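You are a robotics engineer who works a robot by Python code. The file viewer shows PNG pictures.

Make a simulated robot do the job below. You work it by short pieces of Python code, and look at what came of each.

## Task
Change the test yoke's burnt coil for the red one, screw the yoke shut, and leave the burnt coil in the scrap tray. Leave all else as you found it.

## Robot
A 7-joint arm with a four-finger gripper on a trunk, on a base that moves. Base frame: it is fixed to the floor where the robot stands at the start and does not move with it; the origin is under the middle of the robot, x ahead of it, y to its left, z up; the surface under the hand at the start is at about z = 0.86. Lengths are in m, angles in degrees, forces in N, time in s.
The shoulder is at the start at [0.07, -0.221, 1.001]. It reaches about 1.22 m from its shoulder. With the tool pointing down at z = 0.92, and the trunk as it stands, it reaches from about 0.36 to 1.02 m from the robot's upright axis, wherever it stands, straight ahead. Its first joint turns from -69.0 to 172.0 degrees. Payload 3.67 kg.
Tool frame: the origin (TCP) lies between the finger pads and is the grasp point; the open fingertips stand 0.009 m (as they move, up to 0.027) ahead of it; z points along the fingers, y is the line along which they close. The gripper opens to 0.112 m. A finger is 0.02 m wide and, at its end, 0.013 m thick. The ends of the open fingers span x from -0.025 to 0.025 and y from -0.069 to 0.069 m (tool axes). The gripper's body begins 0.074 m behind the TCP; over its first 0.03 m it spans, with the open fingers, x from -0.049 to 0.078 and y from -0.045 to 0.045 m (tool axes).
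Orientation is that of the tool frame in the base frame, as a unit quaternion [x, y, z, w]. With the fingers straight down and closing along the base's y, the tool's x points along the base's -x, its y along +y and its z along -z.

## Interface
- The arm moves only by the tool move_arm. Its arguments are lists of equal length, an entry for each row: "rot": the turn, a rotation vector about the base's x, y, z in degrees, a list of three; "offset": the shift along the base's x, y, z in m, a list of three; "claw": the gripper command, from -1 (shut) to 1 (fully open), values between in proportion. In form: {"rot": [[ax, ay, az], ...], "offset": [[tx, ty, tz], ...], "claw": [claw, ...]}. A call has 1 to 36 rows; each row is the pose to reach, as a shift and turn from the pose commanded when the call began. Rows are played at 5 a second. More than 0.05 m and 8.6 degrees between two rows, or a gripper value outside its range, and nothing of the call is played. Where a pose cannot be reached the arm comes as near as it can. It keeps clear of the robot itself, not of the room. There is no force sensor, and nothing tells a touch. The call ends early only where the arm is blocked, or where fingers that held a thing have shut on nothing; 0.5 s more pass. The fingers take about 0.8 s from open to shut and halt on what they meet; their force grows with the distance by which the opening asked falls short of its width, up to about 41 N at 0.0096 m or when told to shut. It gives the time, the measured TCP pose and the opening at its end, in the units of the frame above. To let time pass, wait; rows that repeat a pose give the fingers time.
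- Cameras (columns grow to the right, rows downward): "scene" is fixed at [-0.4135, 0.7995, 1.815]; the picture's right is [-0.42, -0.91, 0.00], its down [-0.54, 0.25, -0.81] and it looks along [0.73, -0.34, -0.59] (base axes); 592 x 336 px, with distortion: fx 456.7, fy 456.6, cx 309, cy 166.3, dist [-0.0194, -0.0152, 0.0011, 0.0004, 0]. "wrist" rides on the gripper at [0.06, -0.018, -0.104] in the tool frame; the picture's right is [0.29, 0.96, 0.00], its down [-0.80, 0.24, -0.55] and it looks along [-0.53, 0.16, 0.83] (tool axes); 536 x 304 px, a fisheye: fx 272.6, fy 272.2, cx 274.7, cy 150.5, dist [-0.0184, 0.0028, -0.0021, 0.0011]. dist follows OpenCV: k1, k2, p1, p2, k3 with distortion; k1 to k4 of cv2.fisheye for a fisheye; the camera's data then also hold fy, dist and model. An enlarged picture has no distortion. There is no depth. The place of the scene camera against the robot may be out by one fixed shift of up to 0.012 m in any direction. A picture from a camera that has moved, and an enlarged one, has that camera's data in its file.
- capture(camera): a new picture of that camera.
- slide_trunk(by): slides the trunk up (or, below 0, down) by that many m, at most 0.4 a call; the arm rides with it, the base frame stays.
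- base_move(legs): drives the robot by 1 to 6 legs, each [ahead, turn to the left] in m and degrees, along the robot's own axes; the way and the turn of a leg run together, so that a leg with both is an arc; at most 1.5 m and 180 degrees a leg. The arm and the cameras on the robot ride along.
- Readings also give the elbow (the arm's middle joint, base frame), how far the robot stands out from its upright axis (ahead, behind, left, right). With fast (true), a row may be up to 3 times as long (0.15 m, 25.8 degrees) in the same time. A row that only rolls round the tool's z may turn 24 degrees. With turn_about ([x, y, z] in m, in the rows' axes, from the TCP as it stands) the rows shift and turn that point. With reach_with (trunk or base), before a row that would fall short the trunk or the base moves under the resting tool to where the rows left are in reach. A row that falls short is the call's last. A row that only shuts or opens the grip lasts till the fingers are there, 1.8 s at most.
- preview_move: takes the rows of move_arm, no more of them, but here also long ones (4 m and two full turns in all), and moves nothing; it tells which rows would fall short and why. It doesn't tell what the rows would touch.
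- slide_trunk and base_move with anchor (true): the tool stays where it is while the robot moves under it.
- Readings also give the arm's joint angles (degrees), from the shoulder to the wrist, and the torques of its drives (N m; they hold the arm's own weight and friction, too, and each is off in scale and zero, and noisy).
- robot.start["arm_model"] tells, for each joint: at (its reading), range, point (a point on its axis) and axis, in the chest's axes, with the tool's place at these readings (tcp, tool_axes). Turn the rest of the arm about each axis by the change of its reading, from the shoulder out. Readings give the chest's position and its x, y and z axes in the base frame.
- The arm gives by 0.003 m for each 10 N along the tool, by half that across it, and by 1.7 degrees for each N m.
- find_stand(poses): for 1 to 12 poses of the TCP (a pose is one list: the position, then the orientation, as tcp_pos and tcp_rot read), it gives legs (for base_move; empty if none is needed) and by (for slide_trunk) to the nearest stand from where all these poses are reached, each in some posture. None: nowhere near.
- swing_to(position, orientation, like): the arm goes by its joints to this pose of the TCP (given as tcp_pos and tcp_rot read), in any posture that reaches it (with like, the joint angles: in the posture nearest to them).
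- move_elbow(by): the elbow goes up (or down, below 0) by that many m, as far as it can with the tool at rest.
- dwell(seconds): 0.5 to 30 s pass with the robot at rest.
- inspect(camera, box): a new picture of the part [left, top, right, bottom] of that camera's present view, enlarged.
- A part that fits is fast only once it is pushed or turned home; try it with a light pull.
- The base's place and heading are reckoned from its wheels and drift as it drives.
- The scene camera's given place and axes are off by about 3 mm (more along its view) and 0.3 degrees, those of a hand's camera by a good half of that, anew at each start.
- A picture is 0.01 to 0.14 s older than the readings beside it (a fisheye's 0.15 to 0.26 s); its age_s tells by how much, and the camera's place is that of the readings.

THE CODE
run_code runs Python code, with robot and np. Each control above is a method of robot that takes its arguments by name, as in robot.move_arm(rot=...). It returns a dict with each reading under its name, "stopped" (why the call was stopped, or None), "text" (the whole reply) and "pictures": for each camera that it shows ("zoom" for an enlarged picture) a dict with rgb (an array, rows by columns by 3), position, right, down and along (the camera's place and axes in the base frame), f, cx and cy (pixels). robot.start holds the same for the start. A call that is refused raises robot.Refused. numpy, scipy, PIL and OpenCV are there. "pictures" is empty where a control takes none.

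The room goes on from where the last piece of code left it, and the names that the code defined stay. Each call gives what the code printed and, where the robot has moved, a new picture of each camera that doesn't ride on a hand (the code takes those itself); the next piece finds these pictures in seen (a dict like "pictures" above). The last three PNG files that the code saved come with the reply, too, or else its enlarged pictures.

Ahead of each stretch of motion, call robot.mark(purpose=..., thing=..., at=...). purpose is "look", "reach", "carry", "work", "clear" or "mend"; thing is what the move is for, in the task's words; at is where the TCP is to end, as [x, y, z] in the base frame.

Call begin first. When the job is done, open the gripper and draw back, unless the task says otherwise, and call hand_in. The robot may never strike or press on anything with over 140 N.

Request:
begin()

```text
The code runs in /workdir/runs/start0.
time_s: 0.0
tcp_pos: [0.6827, -0.2694, 1.1342]
tcp_rot: [0.0, 1.0, 0.0, 0.0]
opening: 0.1121
joint angles: [166.9, 4.4, -1.0, 98.3, -4.3, -68.5, -0.4]
joint torques: [26.33, -4.35, 0.72, -18.76, -0.05, -0.14, 0.33]
elbow: [0.2242, -0.2621, 1.4964]
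trunk travel left (down, up): [-0.449, 0.391]
robot x, y, heading: [-0.0033, -0.0037, 0.1]
stands out: [0.732, 0.28, 0.3, 0.347]
chest position: [0.0003, -0.0012, 1.0006]
chest axes: [[1.0, 0.0, -0.0001], [0.0, 1.0, 0.0003], [0.0001, -0.0003, 1.0]]
at 0 s; pictures: scene
```

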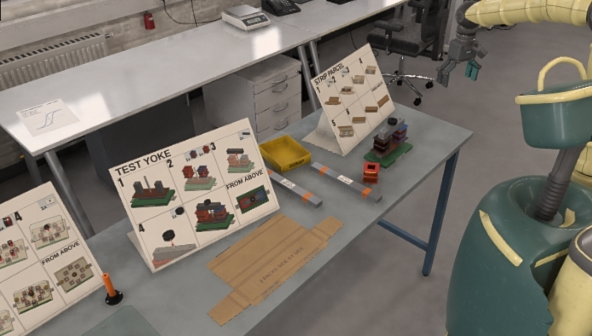

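```python
print(robot.start.keys())
print(robot.start['text'])
print(robot.start['arm_model'])
from PIL import Image
def save(p,name,scale=1):
    im=Image.fromarray(p['rgb'])
    if scale!=1: im=im.resize((int(im.width*scale),int(im.height*scale)),Image.LANCZOS)
    im.save(name)
r=robot.inspect(camera='scene',box=[100,110,290,280]); save(r['pictures']['zoom'],'a.png'); print(r['text'], r['pictures']['zoom']['rgb'].shape)
r=robot.inspect(camera='scene',box=[340,105,440,195]); save(r['pictures']['zoom'],'b.png')
r=robot.capture(camera='wrist'); save(r['pictures']['wrist'],'c.png',2)
```

```text
dict_keys(['stopped', 'text', 'time_s', 'tcp_pos', 'tcp_rot', 'opening', 'joint angles', 'joint torques', 'elbow', 'trunk travel left (down, up)', 'robot x, y, heading', 'stands out', 'chest position', 'chest axes', 'pictures', 'arm_model'])
time_s: 0.0
tcp_pos: [0.6827, -0.2694, 1.1342]
tcp_rot: [0.0, 1.0, 0.0, 0.0]
opening: 0.1121
joint angles: [166.9, 4.4, -1.0, 98.3, -4.3, -68.5, -0.4]
joint torques: [26.33, -4.35, 0.72, -18.76, -0.05, -0.14, 0.33]
elbow: [0.2242, -0.2621, 1.4964]
trunk travel left (down, up): [-0.449, 0.391]
robot x, y, heading: [-0.0033, -0.0037, 0.1]
stands out: [0.732, 0.28, 0.3, 0.347]
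chest position: [0.0003, -0.0012, 1.0006]
chest axes: [[1.0, 0.0, -0.0001], [0.0, 1.0, 0.0003], [0.0001, -0.0003, 1.0]]
{'at': [166.9, 4.4, -1.05, 98.35, -4.35, -68.51, -0.43], 'range': [[-66.0, 170.0], [-23.0, 147.0], [-147.0, 147.0], [2.0, 144.0], [-164.0, 164.0], [-115.0, 115.0], [-172.0, 172.0]], 'point': [[0.0699, -0.1359, 0.0001], [0.0699, -0.2212, 0.0002], [0.1051, -0.2331, 0.1517], [0.2229, -0.2615, 0.4968], [0.3791, -0.2655, 0.4745], [0.6828, -0.2678, 0.3549], [0.6828, -0.2678, 0.2999]], 'axis': [[0.0, -1.0, 0.0003], [0.974, -0.0001, -0.2265], [0.2259, -0.0763, 0.9712], [0.0352, 0.9969, 0.0702], [0.9304, -0.007, -0.3664], [-0.0074, -1.0, 0.0003], [0.0, -0.0003, -1.0]], 'slides': [False, False, False, False, False, False, False], 'tcp': [0.6828, -0.2678, 0.1334], 'tool_axes': [[-1.0, 0.0, 0.0], [0.0, 1.0, -0.0003], [0.0, -0.0003, -1.0]]}
1.96 times; it has an f, cx and cy of its own (335, 592, 3)
at 0 s; pictures: a.png, b.png, c.png
```

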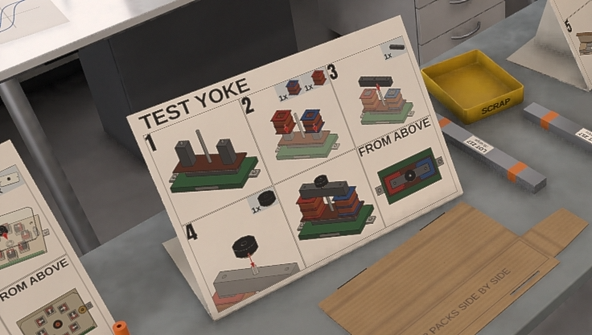

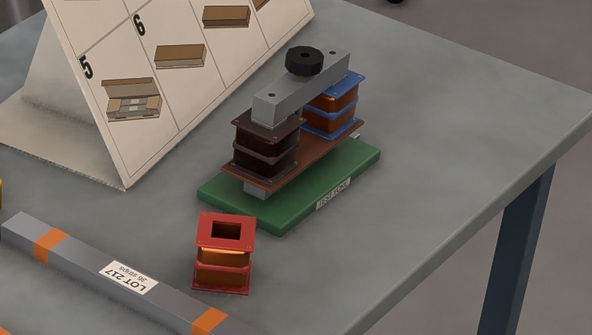

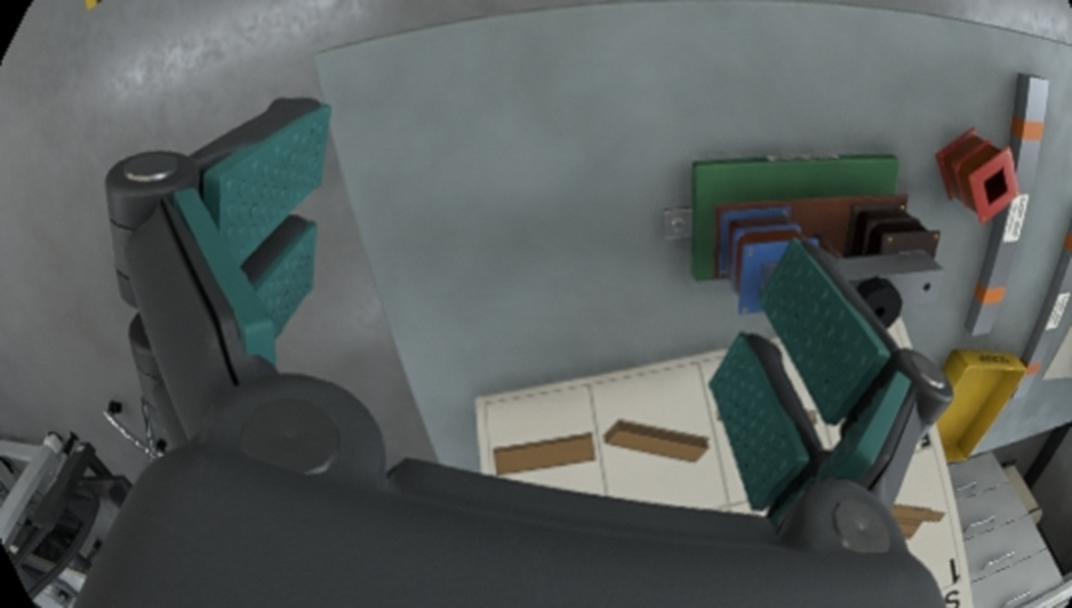

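```python
def zoom(cam,box,name,scale=2):
    r=robot.inspect(camera=cam,box=box); p=r['pictures']['zoom']; save(p,name,scale); return p
z1=zoom('scene',[115,150,215,210],'a.png')
z2=zoom('scene',[175,125,275,190],'b.png')
z3=zoom('scene',[125,200,225,270],'c.png')
print({k:v for k,v in z1.items() if k!='rgb'})
```

```text
{'position': array([-0.4135,  0.7995,  1.815 ]), 'right': array([-0.4177, -0.9086,  0.    ]), 'down': array([-0.5374,  0.247 , -0.8064]), 'along': array([ 0.7327, -0.3368, -0.5914]), 'f': 2534.9, 'cx': 1097.8, 'cy': 91.5, 'age_s': 0.063}
at 0 s; pictures: a.png, b.png, c.png
```

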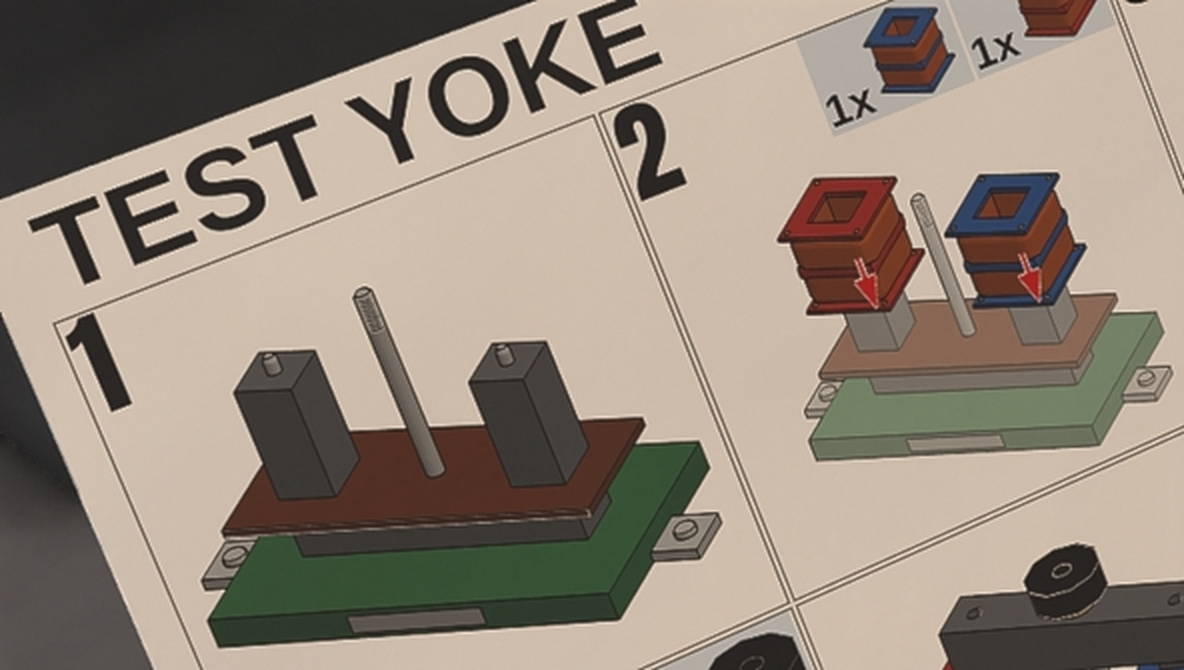

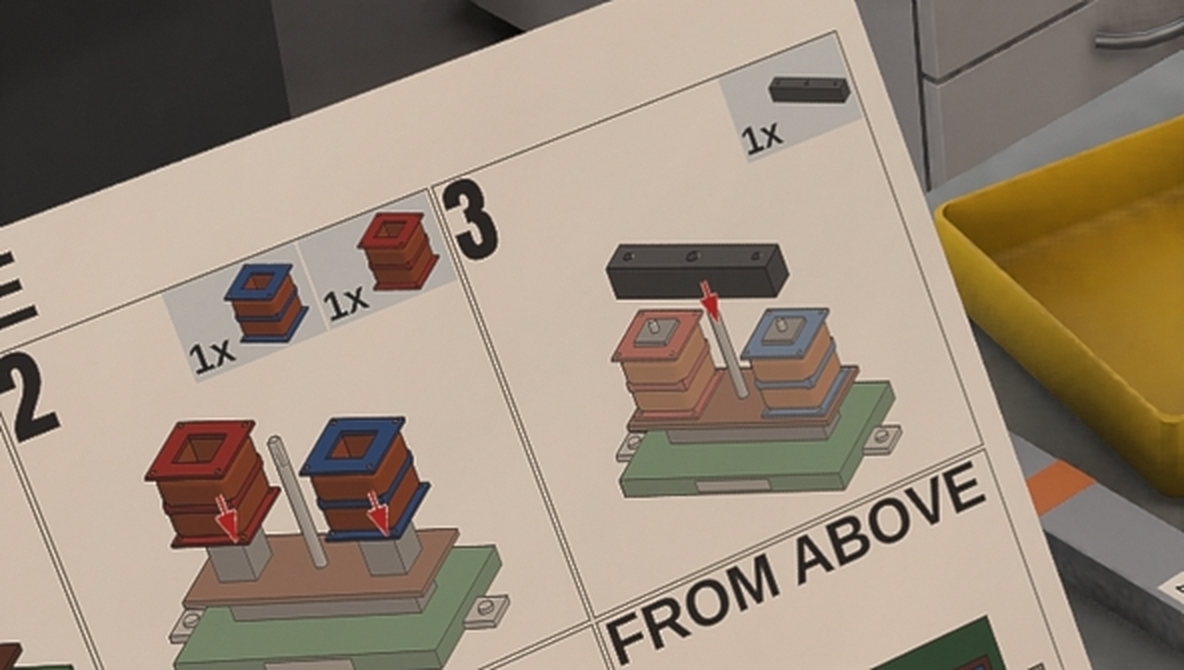

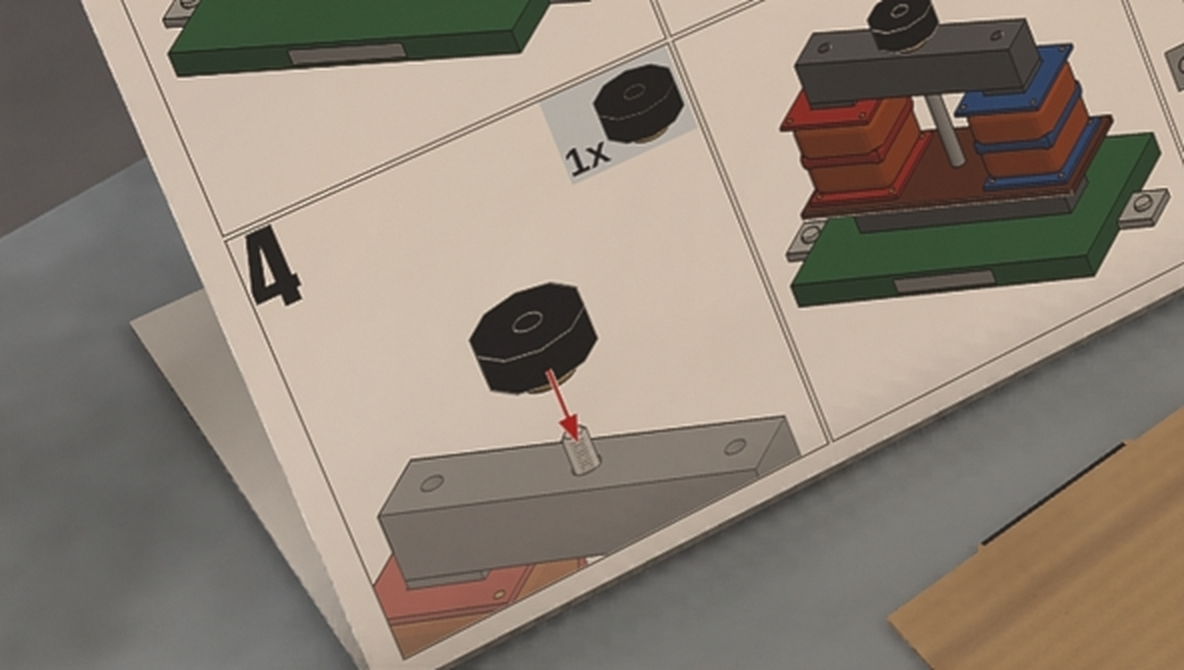

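```python
z4=zoom('scene',[185,170,285,235],'a.png')
z5=zoom('scene',[350,112,430,172],'b.png')
z6=zoom('wrist',[330,50,536,180],'c.png')
print({k:v for k,v in z6.items() if k!='rgb'})
w0=robot.capture(camera='wrist')['pictures']['wrist']
print({k:v for k,v in w0.items() if k!='rgb'})
s0=robot.capture(camera='scene')['pictures']['scene']
print({k:v for k,v in s0.items() if k!='rgb'})
```

```text
{'position': array([ 0.6228, -0.2865,  1.2381]), 'right': array([-0.29  ,  0.957 ,  0.0017]), 'down': array([0.7974, 0.2407, 0.5533]), 'along': array([ 0.5291,  0.1618, -0.833 ]), 'f': 381.6, 'cx': -79.1, 'cy': 354.2, 'age_s': 0.222}
{'position': array([ 0.6228, -0.2865,  1.2381]), 'right': array([-0.29  ,  0.957 ,  0.0017]), 'down': array([0.7974, 0.2407, 0.5533]), 'along': array([ 0.5291,  0.1618, -0.833 ]), 'f': 272.6, 'cx': 274.7, 'cy': 150.5, 'fy': 272.2, 'dist': array([-0.0184,  0.0028, -0.0021,  0.0011]), 'model': 'fisheye', 'age_s': 0.222}
{'position': array([-0.4135,  0.7995,  1.815 ]), 'right': array([-0.4177, -0.9086,  0.    ]), 'down': array([-0.5374,  0.247 , -0.8064]), 'along': array([ 0.7327, -0.3368, -0.5914]), 'f': 456.7, 'cx': 309.0, 'cy': 166.3, 'fy': 456.6, 'dist': array([-0.0194, -0.0152,  0.0011,  0.0004,  0.    ]), 'model': 'radial', 'age_s': 0.063}
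at 0 s; pictures: a.png, b.png, c.png
```

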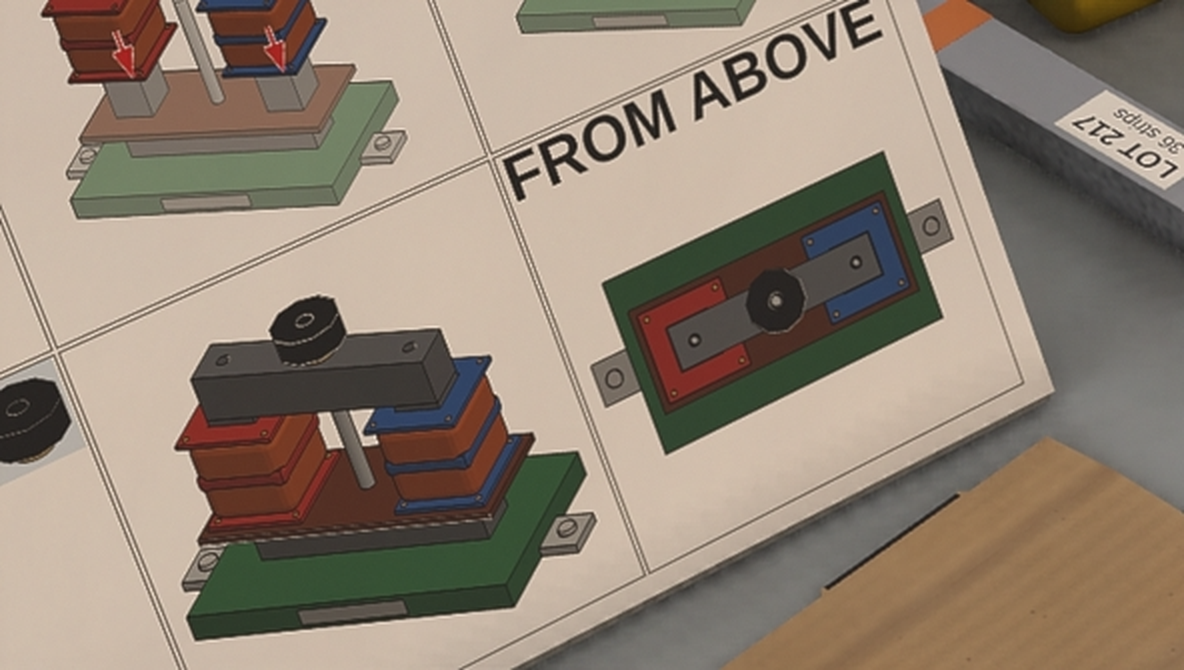

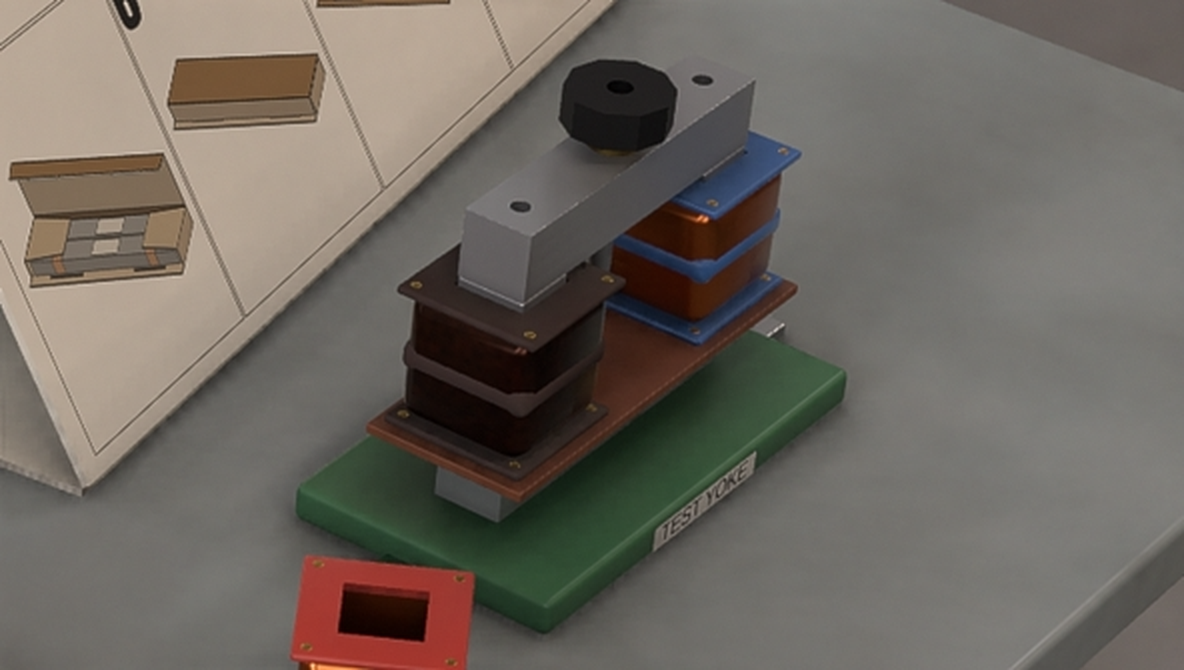

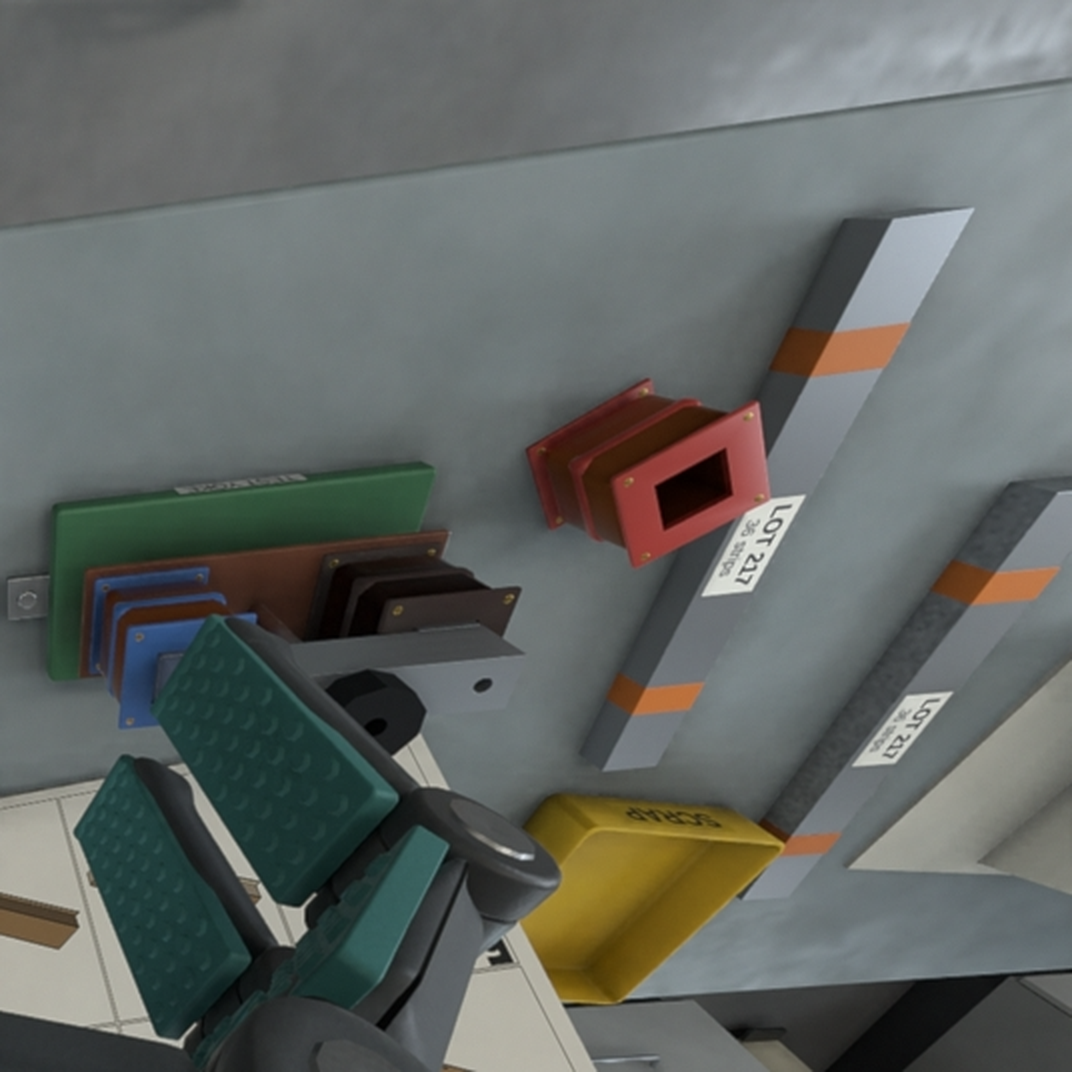

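```python
import cv2, pickle
from scipy.spatial.transform import Rotation as Rot
from scipy.optimize import least_squares
from PIL import ImageDraw
def camR(p):
    M=np.array([p['right'],p['down'],p['along']],float)
    U,S,Vt=np.linalg.svd(M); return U@Vt
def ray(p,u,v):
    fx=p['f']; fy=p.get('fy',fx)
    K=np.array([[fx,0,p['cx']],[0,fy,p['cy']],[0,0,1.]])
    pt=np.array([[[u,v]]],float)
    if p.get('model')=='fisheye': n=cv2.fisheye.undistortPoints(pt,K,np.array(p['dist'],float))[0,0]
    elif 'dist' in p: n=cv2.undistortPoints(pt,K,np.array(p['dist'],float))[0,0]
    else: n=np.array([(u-p['cx'])/fx,(v-p['cy'])/fy])
    d=camR(p).T@np.array([n[0],n[1],1.]); return np.array(p['position'],float), d/np.linalg.norm(d)
def proj(p,X):
    X=np.atleast_2d(np.array(X,float)); c=(X-np.array(p['position']))@camR(p).T
    fx=p['f']; fy=p.get('fy',fx)
    K=np.array([[fx,0,p['cx']],[0,fy,p['cy']],[0,0,1.]])
    if p.get('model')=='fisheye': return cv2.fisheye.projectPoints(c[None],np.zeros(3),np.zeros(3),K,np.array(p['dist'],float))[0][0]
    if 'dist' in p: return cv2.projectPoints(c,np.zeros(3),np.zeros(3),K,np.array(p['dist'],float))[0][:,0]
    return np.c_[c[:,0]/c[:,2]*fx+p['cx'],c[:,1]/c[:,2]*fy+p['cy']]
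def onz(p,u,v,z):
    o,d=ray(p,u,v); return o+d*(z-o[2])/d[2]
def tri(obs):
    A=np.zeros((3,3));b=np.zeros(3);rs=[]
    for p,u,v in obs:
        o,d=ray(p,u,v);P=np.eye(3)-np.outer(d,d);A+=P;b+=P@o;rs.append((o,P))
    X=np.linalg.solve(A,b); return X,[round(float(np.linalg.norm(P@(X-o))),4) for o,P in rs]
def px(u,v,s=2): return ((u+0.5)/s-0.5,(v+0.5)/s-0.5)
np.set_printoptions(precision=4,suppress=True)
for n,a,b in [('hole L',(520,206),(483,685)),('knob hole',(620,87),(375,726)),('rivet fl',(530,335),(509,598)),('rivet fr',(607,280),(397,610)),('blue fr',(784,151),(139,636)),('green fl top',(548,606),(435,467)),('green fr top',(846,372),(57,507)),('brown fl',(521,494),(449,533))]:
    print(n,*tri([(z5,*px(*a)),(z6,*px(*b))]))
z7=zoom('scene',[335,145,415,195],'a.png')
z8=zoom('scene',[245,120,345,190],'b.png')
z9=zoom('scene',[290,30,480,210],'c.png')
```

```text
hole L [0.7018 0.003  0.9817] [0.0003, 0.0003]
knob hole [ 0.7227 -0.0448  1.0014] [0.0004, 0.0004]
rivet fl [0.6731 0.0142 0.9538] [0.0005, 0.0005]
rivet fr [ 0.6909 -0.0255  0.9531] [0.0004, 0.0004]
blue fr [ 0.733  -0.1214  0.9528] [0.0006, 0.0006]
green fl top [0.6423 0.0168 0.8707] [0.0011, 0.0011]
green fr top [ 0.7135 -0.1469  0.8699] [0.0021, 0.0021]
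brown fl [0.6632 0.0179 0.9015] [0.0002, 0.0002]
at 0 s; pictures: a.png, b.png, c.png
```

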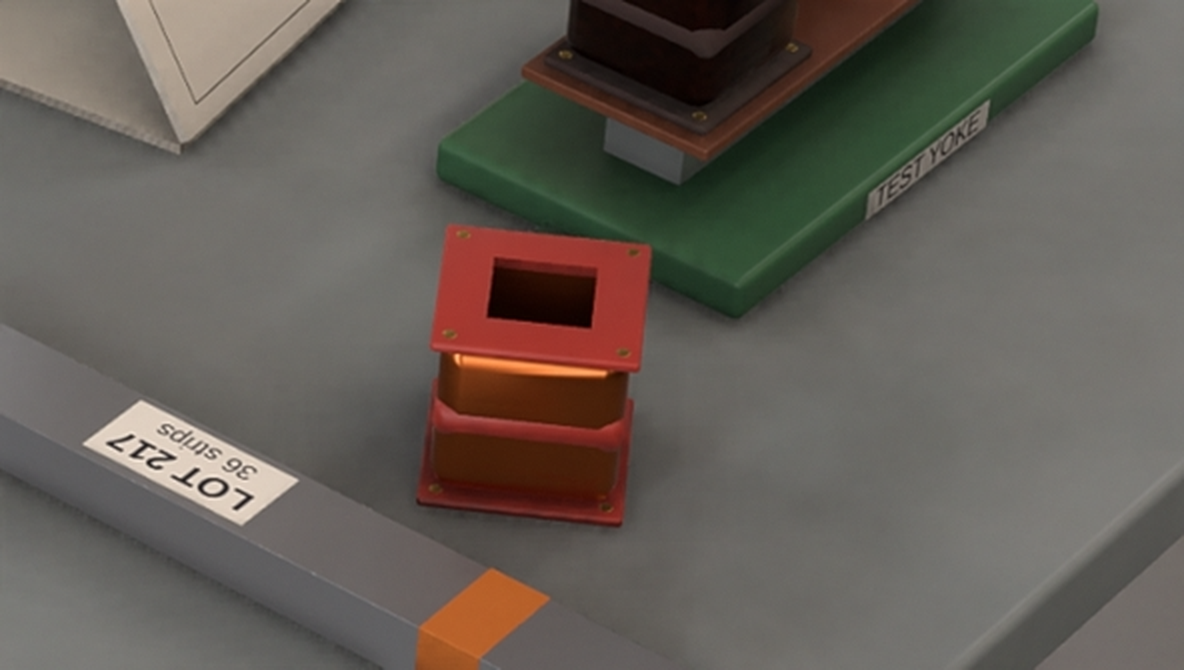

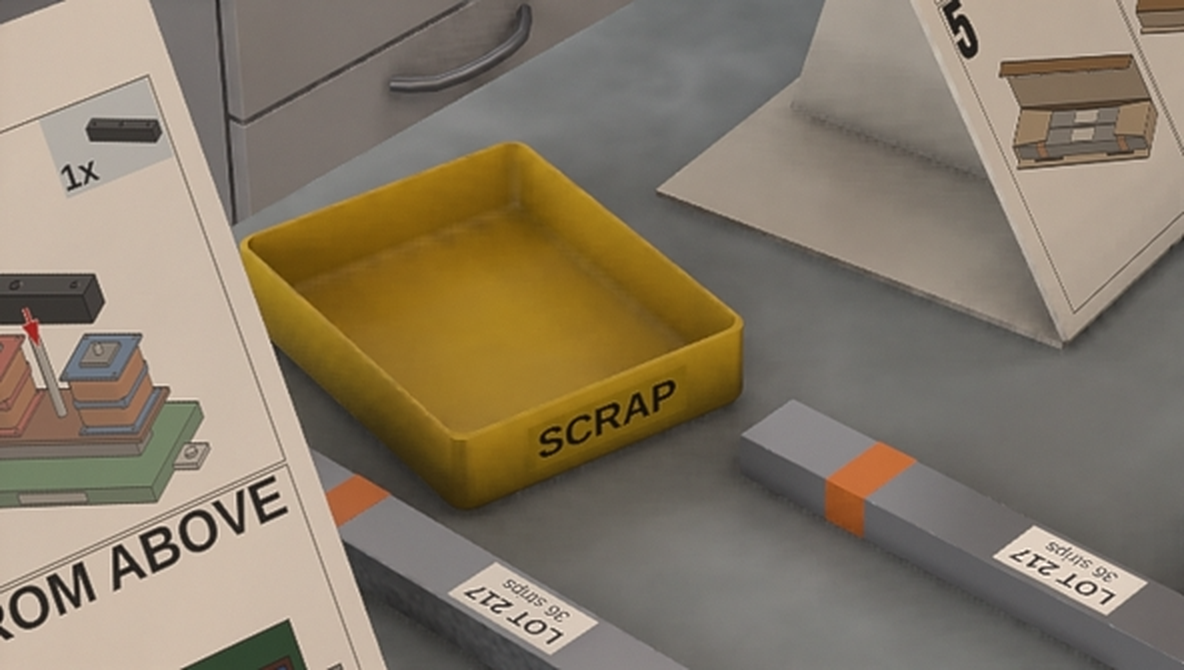

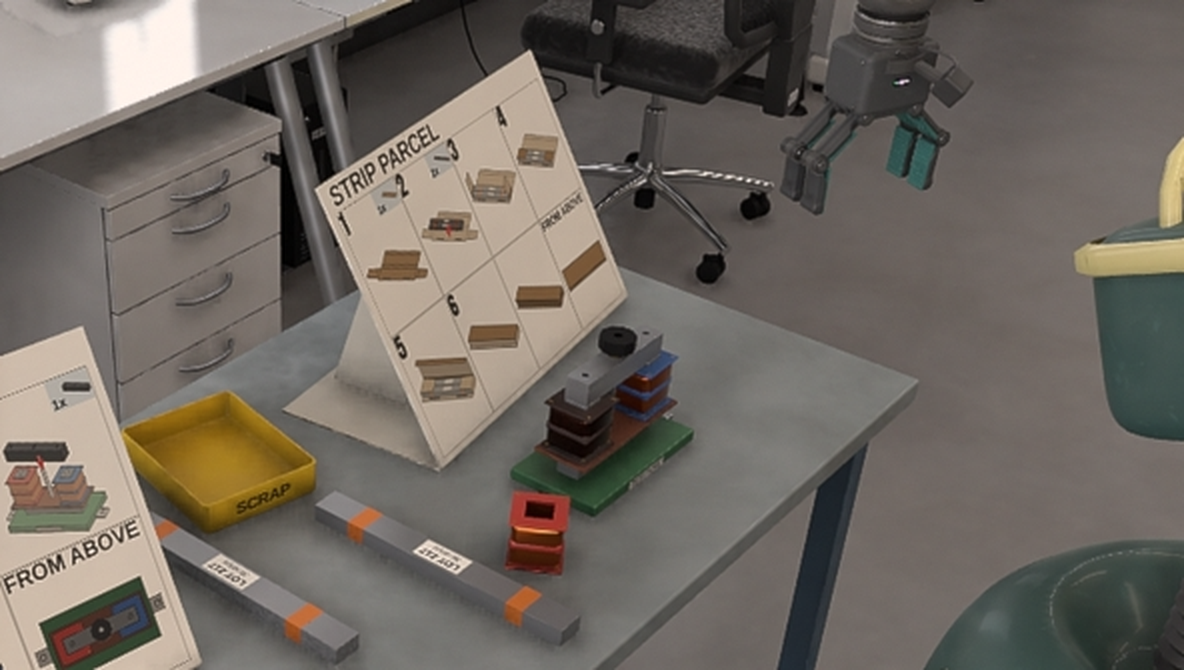

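```python
for n,a,b in [('red riv',(463,234),(646,556)),('red riv',(633,252),(628,482)),('red riv',(623,352),(750,415)),('red riv',(449,334),(761,498)),('red bot riv',(606,508),(645,391))]:
    print(n,*tri([(z7,*px(*a)),(z6,*px(*b))]))
for n,a,b in [('tray',(741,320),(592,828)),('tray',(458,440),(784,845)),('tray',(515,142),(0,0))][:2]:
    print(n,*tri([(z8,*px(*a)),(z6,*px(*b))]))
for a in [(741,320),(458,440),(515,142),(243,243)]: print('tray',onz(z8,*px(*a),0.895))
for n,a in [('sheet fl',(440,469)),('sheet fr',(626,298)),('sheet back',(284,410)),('table corner',(918,380)),('table edge',(600,665)),('pack end',(562,644)),('pack end',(580,631)),('pack far',(316,518))]: print(n,onz(z9,*px(*a),0.858))
z10=zoom('wrist',[335,70,425,160],'a.png')
z11=zoom('wrist',[400,85,480,170],'b.png')
z12=zoom('wrist',[460,55,520,120],'c.png')
print(z10['rgb'].shape,z10['f'],z11['f'],z12['f'])
```

```text
red riv [0.6453 0.1025 0.9118] [0.0005, 0.0005]
red riv [0.6211 0.0671 0.9113] [0.0006, 0.0006]
red riv [0.5851 0.0919 0.9118] [0.001, 0.001]
red riv [0.6098 0.1274 0.912 ] [0.0005, 0.0005]
red bot riv [0.5852 0.0918 0.8628] [0.0008, 0.0008]
tray [0.793  0.2386 0.8952] [0.0005, 0.0005]
tray [0.769  0.3617 0.895 ] [0.0007, 0.0007]
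tray [0.7941 0.2384 0.895 ]
tray [0.7679 0.3618 0.895 ]
tray [0.943  0.2674 0.895 ]
tray [0.9199 0.3888 0.895 ]
sheet fl [0.7771 0.1103 0.858 ]
sheet fr [ 0.9914 -0.248   0.858 ]
sheet back [0.9394 0.207  0.858 ]
table corner [ 0.7103 -0.4325  0.858 ]
table edge [0.4635 0.1247 0.858 ]
pack end [0.5003 0.1397 0.858 ]
pack end [0.5086 0.1163 0.858 ]
pack far [0.7546 0.256  0.858 ]
(536, 536, 3) 1284.4 1113.1 938.1
at 0 s; pictures: a.png, b.png, c.png
```

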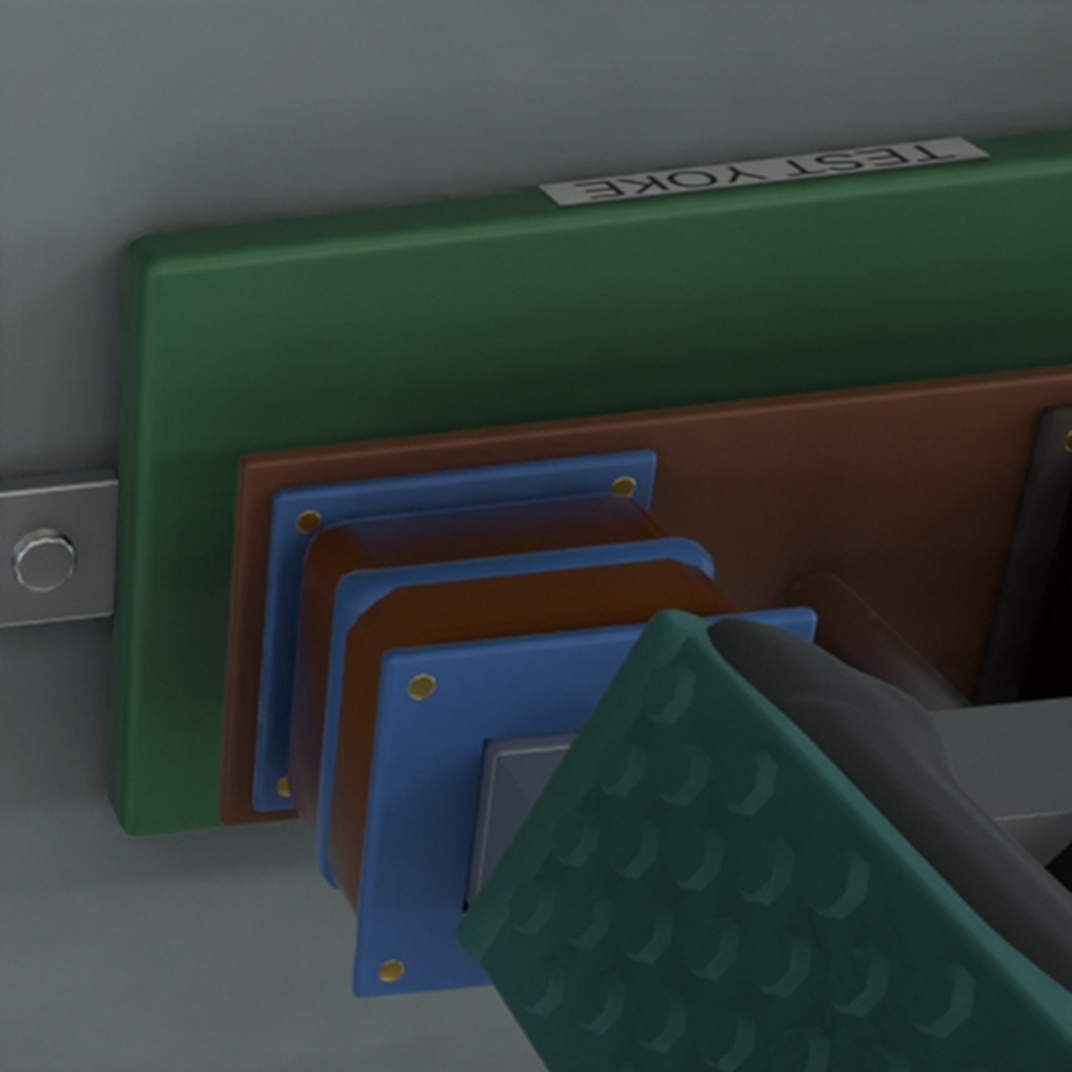

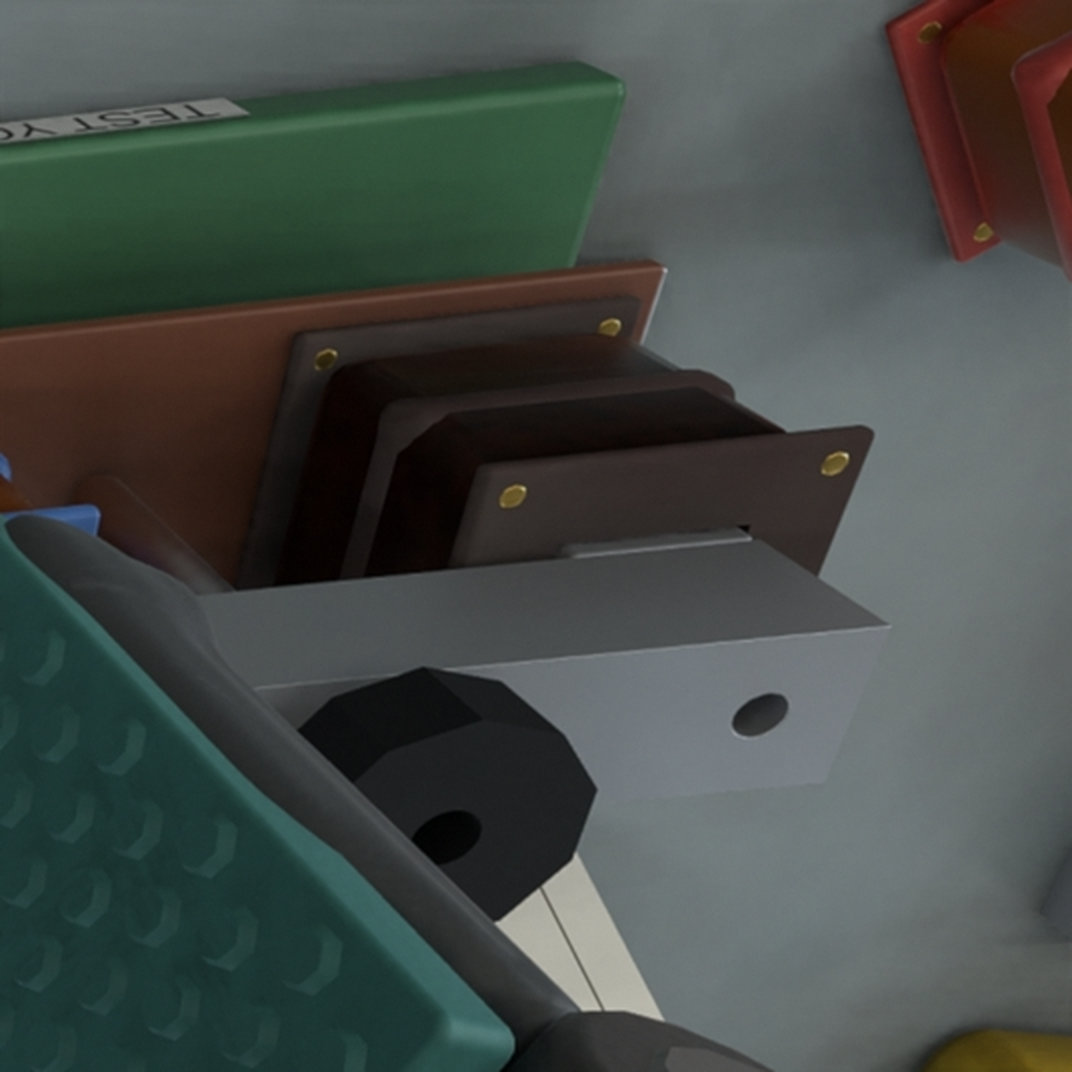

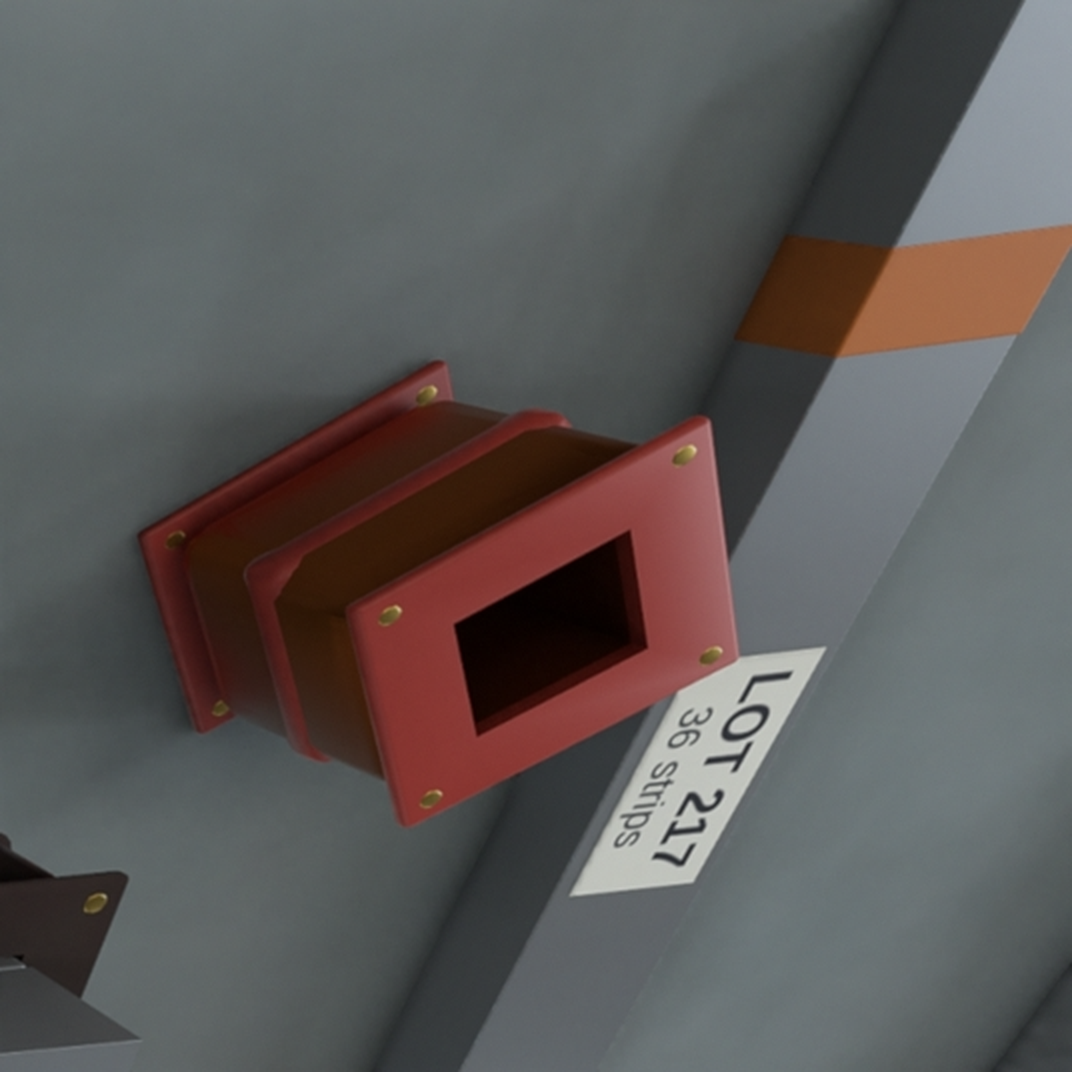

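```python
def P(p,u,v,z,s=2): return onz(p,*px(u,v,s),z)
def T(*o): return tri([(p,*px(u,v)) for p,u,v in o])
print('red hole',[P(z12,*a,0.9115) for a in [(455,625),(632,531),(648,647),(476,736)]])
H=np.array([P(z12,*a,0.9115) for a in [(455,625),(632,531),(648,647),(476,736)]]); print(np.linalg.norm(H-np.roll(H,-1,0),axis=1),H.mean(0))
H=np.array([P(z7,*a,0.9115) for a in [(494,257),(598,268),(592,328),(487,317)]]); print(np.linalg.norm(H-np.roll(H,-1,0),axis=1),H.mean(0))
H=np.array([P(z12,*a,0.9115) for a in [(355,603),(710,415),(740,659),(408,828)]]); print(np.linalg.norm(H-np.roll(H,-1,0),axis=1),H.mean(0))
H=np.array([P(z12,*a,0.9118) for a in [(390,615),(685,455),(711,656),(431,798)]]); print(np.linalg.norm(H-np.roll(H,-1,0),axis=1),H.mean(0))
D=H-np.roll(H,-1,0); print(np.degrees(np.arctan2(D[:,1],D[:,0])))
print('bar corner top',T((z11,890,626),(z5,532,236)),T((z11,826,782),(z5,466,208)))
print('bar corner bot',T((z11,752,539),(z5,524,303)))
print('hole',T((z11,760,715),(z5,520,206)))
print('hole R',P(z5,703,79,0.9817),'corner R',P(z5,755,82,0.9817),P(z5,693,57,0.9817))
print('knob hole',T((z11,447,837),(z5,620,87)))
for a in [(392,748),(490,720),(569,738),(597,790),(572,862),(499,920)]: 
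    q=P(z11,*a,1.0014); print(q, np.linalg.norm(q[:2]-[0.7227,-0.0448]), np.degrees(np.arctan2(q[1]+0.0448,q[0]-0.7227)))
q=P(z11,490,720,1.0014)
for z in np.arange(0.984,0.992,0.001): print(z,proj(z11,[q[0],q[1],z])*2+.5)
print(P(z11,413,845,1.0014),P(z11,481,828,1.0014))
print(P(z11,733,722,0.9817),P(z11,788,707,0.9817))
z13=zoom('scene',[378,112,408,132],'a.png')
im=z13['rgb'].astype(float); im=np.clip((im/255)**0.5*255,0,255).astype(np.uint8); Image.fromarray(im).resize((im.shape[1]*2,im.shape[0]*2),Image.LANCZOS).save('a.png')
z14=zoom('scene',[425,20,505,90],'b.png')
```

```text
red hole [array([0.6187, 0.0787, 0.9115]), array([0.5972, 0.0939, 0.9115]), array([0.6118, 0.1147, 0.9115]), array([0.6335, 0.0997, 0.9115])]
[0.0263 0.0255 0.0263 0.0257] [0.6153 0.0968 0.9115]
[0.0261 0.0257 0.026  0.0258] [0.6164 0.0969 0.9115]
[0.0516 0.0523 0.0516 0.0536] [0.6149 0.0958 0.9115]
[0.0433 0.0434 0.0432 0.0433] [0.6152 0.0962 0.9118]
[ -34.9778 -124.717   144.8098   55.3229]
bar corner top (array([0.6854, 0.0091, 0.9818]), [0.0001, 0.0001]) (array([0.7079, 0.0191, 0.9821]), [0.0001, 0.0001])
bar corner bot (array([0.6859, 0.0087, 0.9567]), [0.0003, 0.0003])
hole (array([0.7019, 0.003 , 0.9817]), [0.0002, 0.0002])
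hole R [ 0.7439 -0.0926  0.9817] corner R [ 0.7353 -0.1068  0.9817] [ 0.7571 -0.0976  0.9817]
knob hole (array([ 0.7228, -0.0447,  1.0016]), [0.0001, 0.0001])
[ 0.7132 -0.0604  1.0014] 0.018287161548031436 -121.45219138538309
[ 0.7061 -0.0513  1.0014] 0.017873094322889044 -158.6156954067137
[ 0.7054 -0.04    1.0014] 0.017936693780849413 164.37946981916062
[ 0.711  -0.0311  1.0014] 0.0180329419424137 130.51165850054574
[ 0.7214 -0.0263  1.0014] 0.01851420253713976 94.05067093323026
[ 0.7322 -0.0291  1.0014] 0.018326364908429777 58.95179730326583
0.984 [[410.9117 650.1754]]
0.985 [[415.2451 654.0012]]
0.986 [[419.6031 657.8488]]
0.987 [[423.9861 661.7184]]
0.988 [[428.3942 665.6102]]
0.989 [[432.8277 669.5244]]
0.99 [[437.2867 673.4611]]
0.991 [[441.7716 677.4206]]
0.992 [[446.2825 681.4032]]
[ 0.7251 -0.0481  1.0014] [ 0.7203 -0.0414  1.0014]
[0.7037 0.0002 0.9817] [0.6996 0.0056 0.9817]
at 0 s; pictures: a.png, b.png
```

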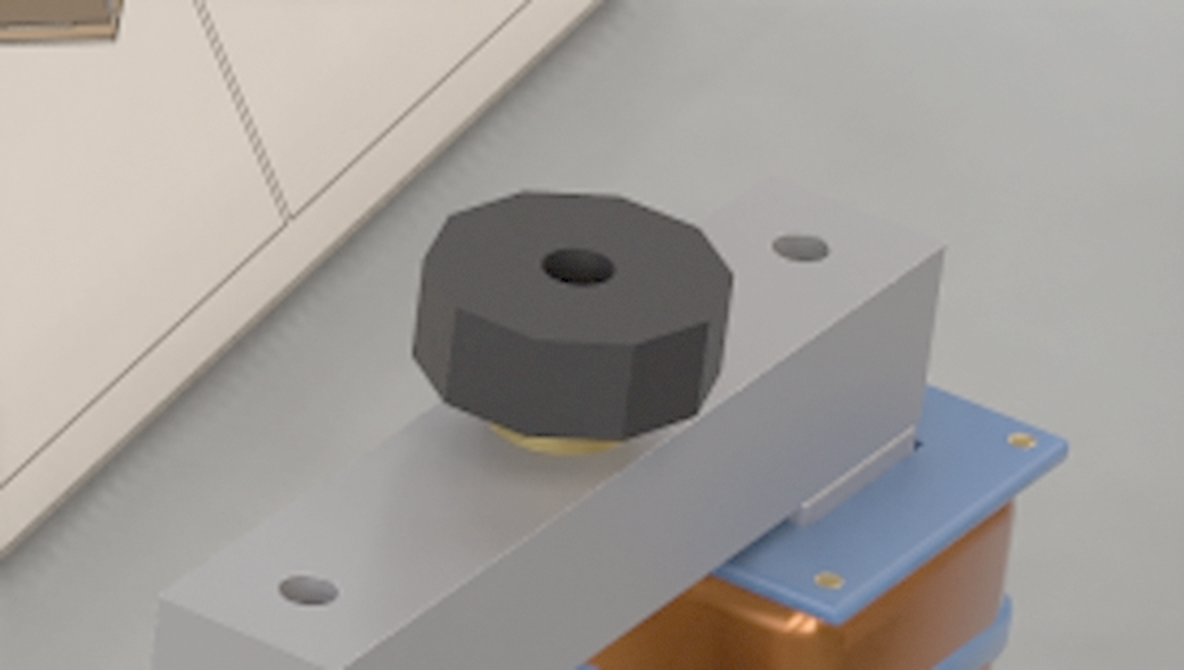

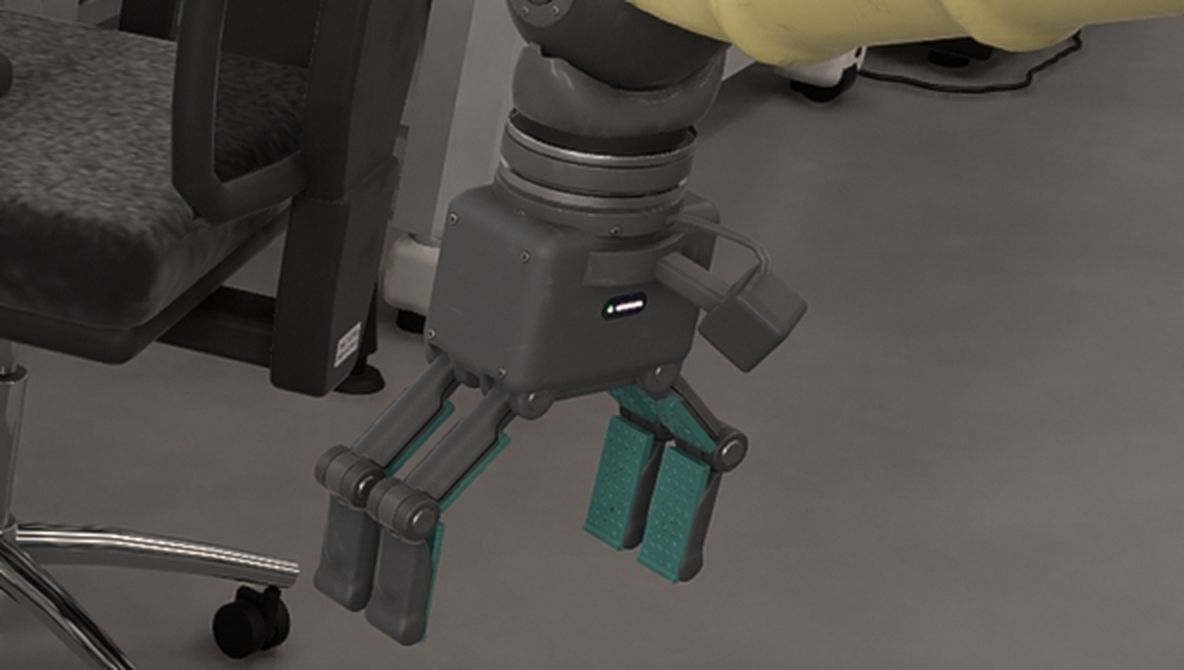

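```python
def onx(p,u,v,x):
    o,d=ray(p,*px(u,v)); return o+d*(x-o[0])/d[0]
t0=np.array(robot.start['tcp_pos'])
for n,a in [('dist+',(423,521)),('prox+',(536,405)),('dist-',(732,451)),('prox-',(661,377)),('tip- out',(676,582)),('padtop- out',(709,470))]: print(n,onx(z14,*a,0.657)-t0)
for n,a,b in [('dist+',(423,521),(930,375)),('dist-',(732,451),(149,170)),('tip- out',(676,582),(331,104)),('tip- in',(638,563),(323,180)),('tip2- in',(621,549),(316,223)),('tip2- out',(584,530),(311,285))]:
    X,e=T((z14,*a),(w0,*b)); print(n,X-t0,e)
def Ryaw(y): return Rot.from_euler('z',y,degrees=True)*Rot.from_quat([0,1,0,0])
K0=np.array([0.7228,-0.0447])
for y in (-140,-150,-156):
    r=robot.preview_move(rot=[[0,0,y/2],[0,0,y],[0,0,y]],offset=[[0.02,0.11,-0.02],[*(K0-t0[:2]),-0.07],[*(K0-t0[:2]),-0.122]],claw=[1,0,0]); print(y,r['text'])
print(r.keys())
```

```text
dist+ [-0.0257  0.0755  0.0388]
prox+ [-0.0257  0.0348  0.0743]
dist- [-0.0257 -0.062   0.0393]
prox- [-0.0257 -0.0201  0.0749]
tip- out [-0.0257 -0.0498 -0.0095]
padtop- out [-0.0257 -0.053   0.0337]
dist+ [-0.0234  0.0736  0.0378] [0.0004, 0.0004]
dist- [-0.0216 -0.0696  0.0366] [0.0023, 0.0023]
tip- out [-0.0217 -0.0563 -0.0128] [0.0016, 0.0016]
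tip- in [-0.0015 -0.0563 -0.0142] [0.0017, 0.0017]
tip2- in [ 0.01   -0.0572 -0.0137] [0.0011, 0.0011]
tip2- out [ 0.031  -0.0581 -0.0154] [0.0013, 0.0013]
-140 every row is in reach
-150 every row is in reach
-156 every row is in reach
dict_keys(['stopped', 'text', 'every row is in reach', 'pictures'])
at 0 s; pictures: scene
```

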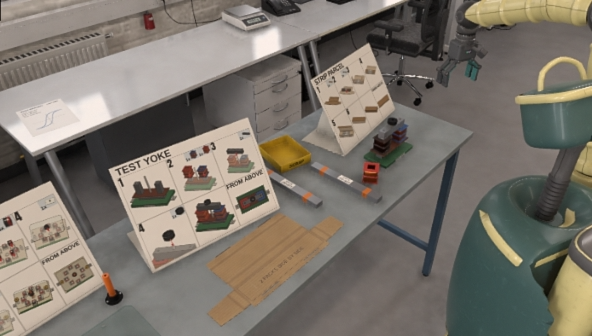

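```python
cmd={'p':np.array(robot.start['tcp_pos'],float),'yaw':0.0,'claw':1.0}
LOG=[]
def cl(w): return float(np.clip(w/0.112*2-1,-1,1))
def play(rows,show=True):
    # rows: (pos, yaw, claw) absolute
    rot=[[0,0,float(y-cmd['yaw'])] for p,y,c in rows]
    off=[[float(v) for v in (np.array(p)-cmd['p'])] for p,y,c in rows]
    r=robot.move_arm(rot=rot,offset=off,claw=[float(c) for p,y,c in rows])
    cmd.update(p=np.array(rows[-1][0],float),yaw=float(rows[-1][1]),claw=float(rows[-1][2]))
    LOG.append((dict(cmd),{k:v for k,v in r.items() if k!='pictures'}))
    global last; last=r
    if show:
        e=(Rot.from_quat(r['tcp_rot'])*Ryaw(cmd['yaw']).inv()).as_rotvec(degrees=True)
        print('STOP' if r['stopped'] else 'ok',r['stopped'],'t',r['time_s'],'cmd',cmd['p'],round(cmd['yaw'],1),'err mm',(np.array(r['tcp_pos'])-cmd['p'])*1000,'rot err',e.round(2),'open',r['opening'])
        print('  q',r['joint angles'],'tau',r['joint torques'],'chest',r['chest position'])
        if r['stopped']: print(r['text'])
    return r
def prof(n,ramp=3):
    v=np.minimum(1,np.minimum(np.arange(1,n+1),np.arange(n,0,-1))/ramp); return np.cumsum(v)/v.sum()
def line(p=None,yaw=None,claw=None,step=0.03,ystep=8.3,ramp=3,start=None,n=None):
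    p0,y0,c0=start if start is not None else (cmd['p'],cmd['yaw'],cmd['claw'])
    p0=np.array(p0,float)
    p=p0 if p is None else np.array(p,float); yaw=y0 if yaw is None else yaw; claw=c0 if claw is None else claw
    if n is None:
        n=1
        while True:
            s=prof(n,ramp); m=np.diff(np.r_[0,s]).max()
            if m*np.linalg.norm(p-p0)<=step and m*abs(yaw-y0)<=ystep: break
            n+=1
    s=prof(n,ramp)
    return [(p0+(p-p0)*k,y0+(yaw-y0)*k,c0+(claw-c0)*k) for k in s]
robot.mark(purpose='reach',thing="the yoke's knob",at=[0.7228,-0.0447,1.014])
r=play(line([*K0,1.065],-139.5,cl(0.07)))
print(r['pictures'].keys())
w1=robot.capture(camera='wrist')['pictures']['wrist']; save(w1,'a.png',2); r1=r
print({k:v for k,v in w1.items() if k!='rgb'}, r['tcp_pos'], r['tcp_rot'])
```

```text
ok None t 4.2 cmd [ 0.7228 -0.0447  1.065 ] -139.5 err mm [-0.6  0.7 -0.5] rot err [-0.08  0.22 -0.  ] open 0.07
  q [159.8, -14.0, 5.9, 94.1, 12.1, -64.6, 144.9] tau [32.28, 11.14, -5.7, -18.56, -0.13, -0.16, 0.32] chest [0.0004, -0.0007, 1.0002]
dict_keys([])
{'position': array([0.7579, 0.0091, 1.1694]), 'right': array([ 0.8401, -0.5425, -0.0015]), 'down': array([-0.4503, -0.6989,  0.5557]), 'along': array([-0.3025, -0.4661, -0.8314]), 'f': 272.6, 'cx': 274.7, 'cy': 150.5, 'fy': 272.2, 'dist': array([-0.0184,  0.0028, -0.0021,  0.0011]), 'model': 'fisheye', 'age_s': 0.216} [0.7222, -0.044, 1.0645] [0.938, 0.346, -0.002, 0.0]
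at 4 s; pictures: scene, a.png
```

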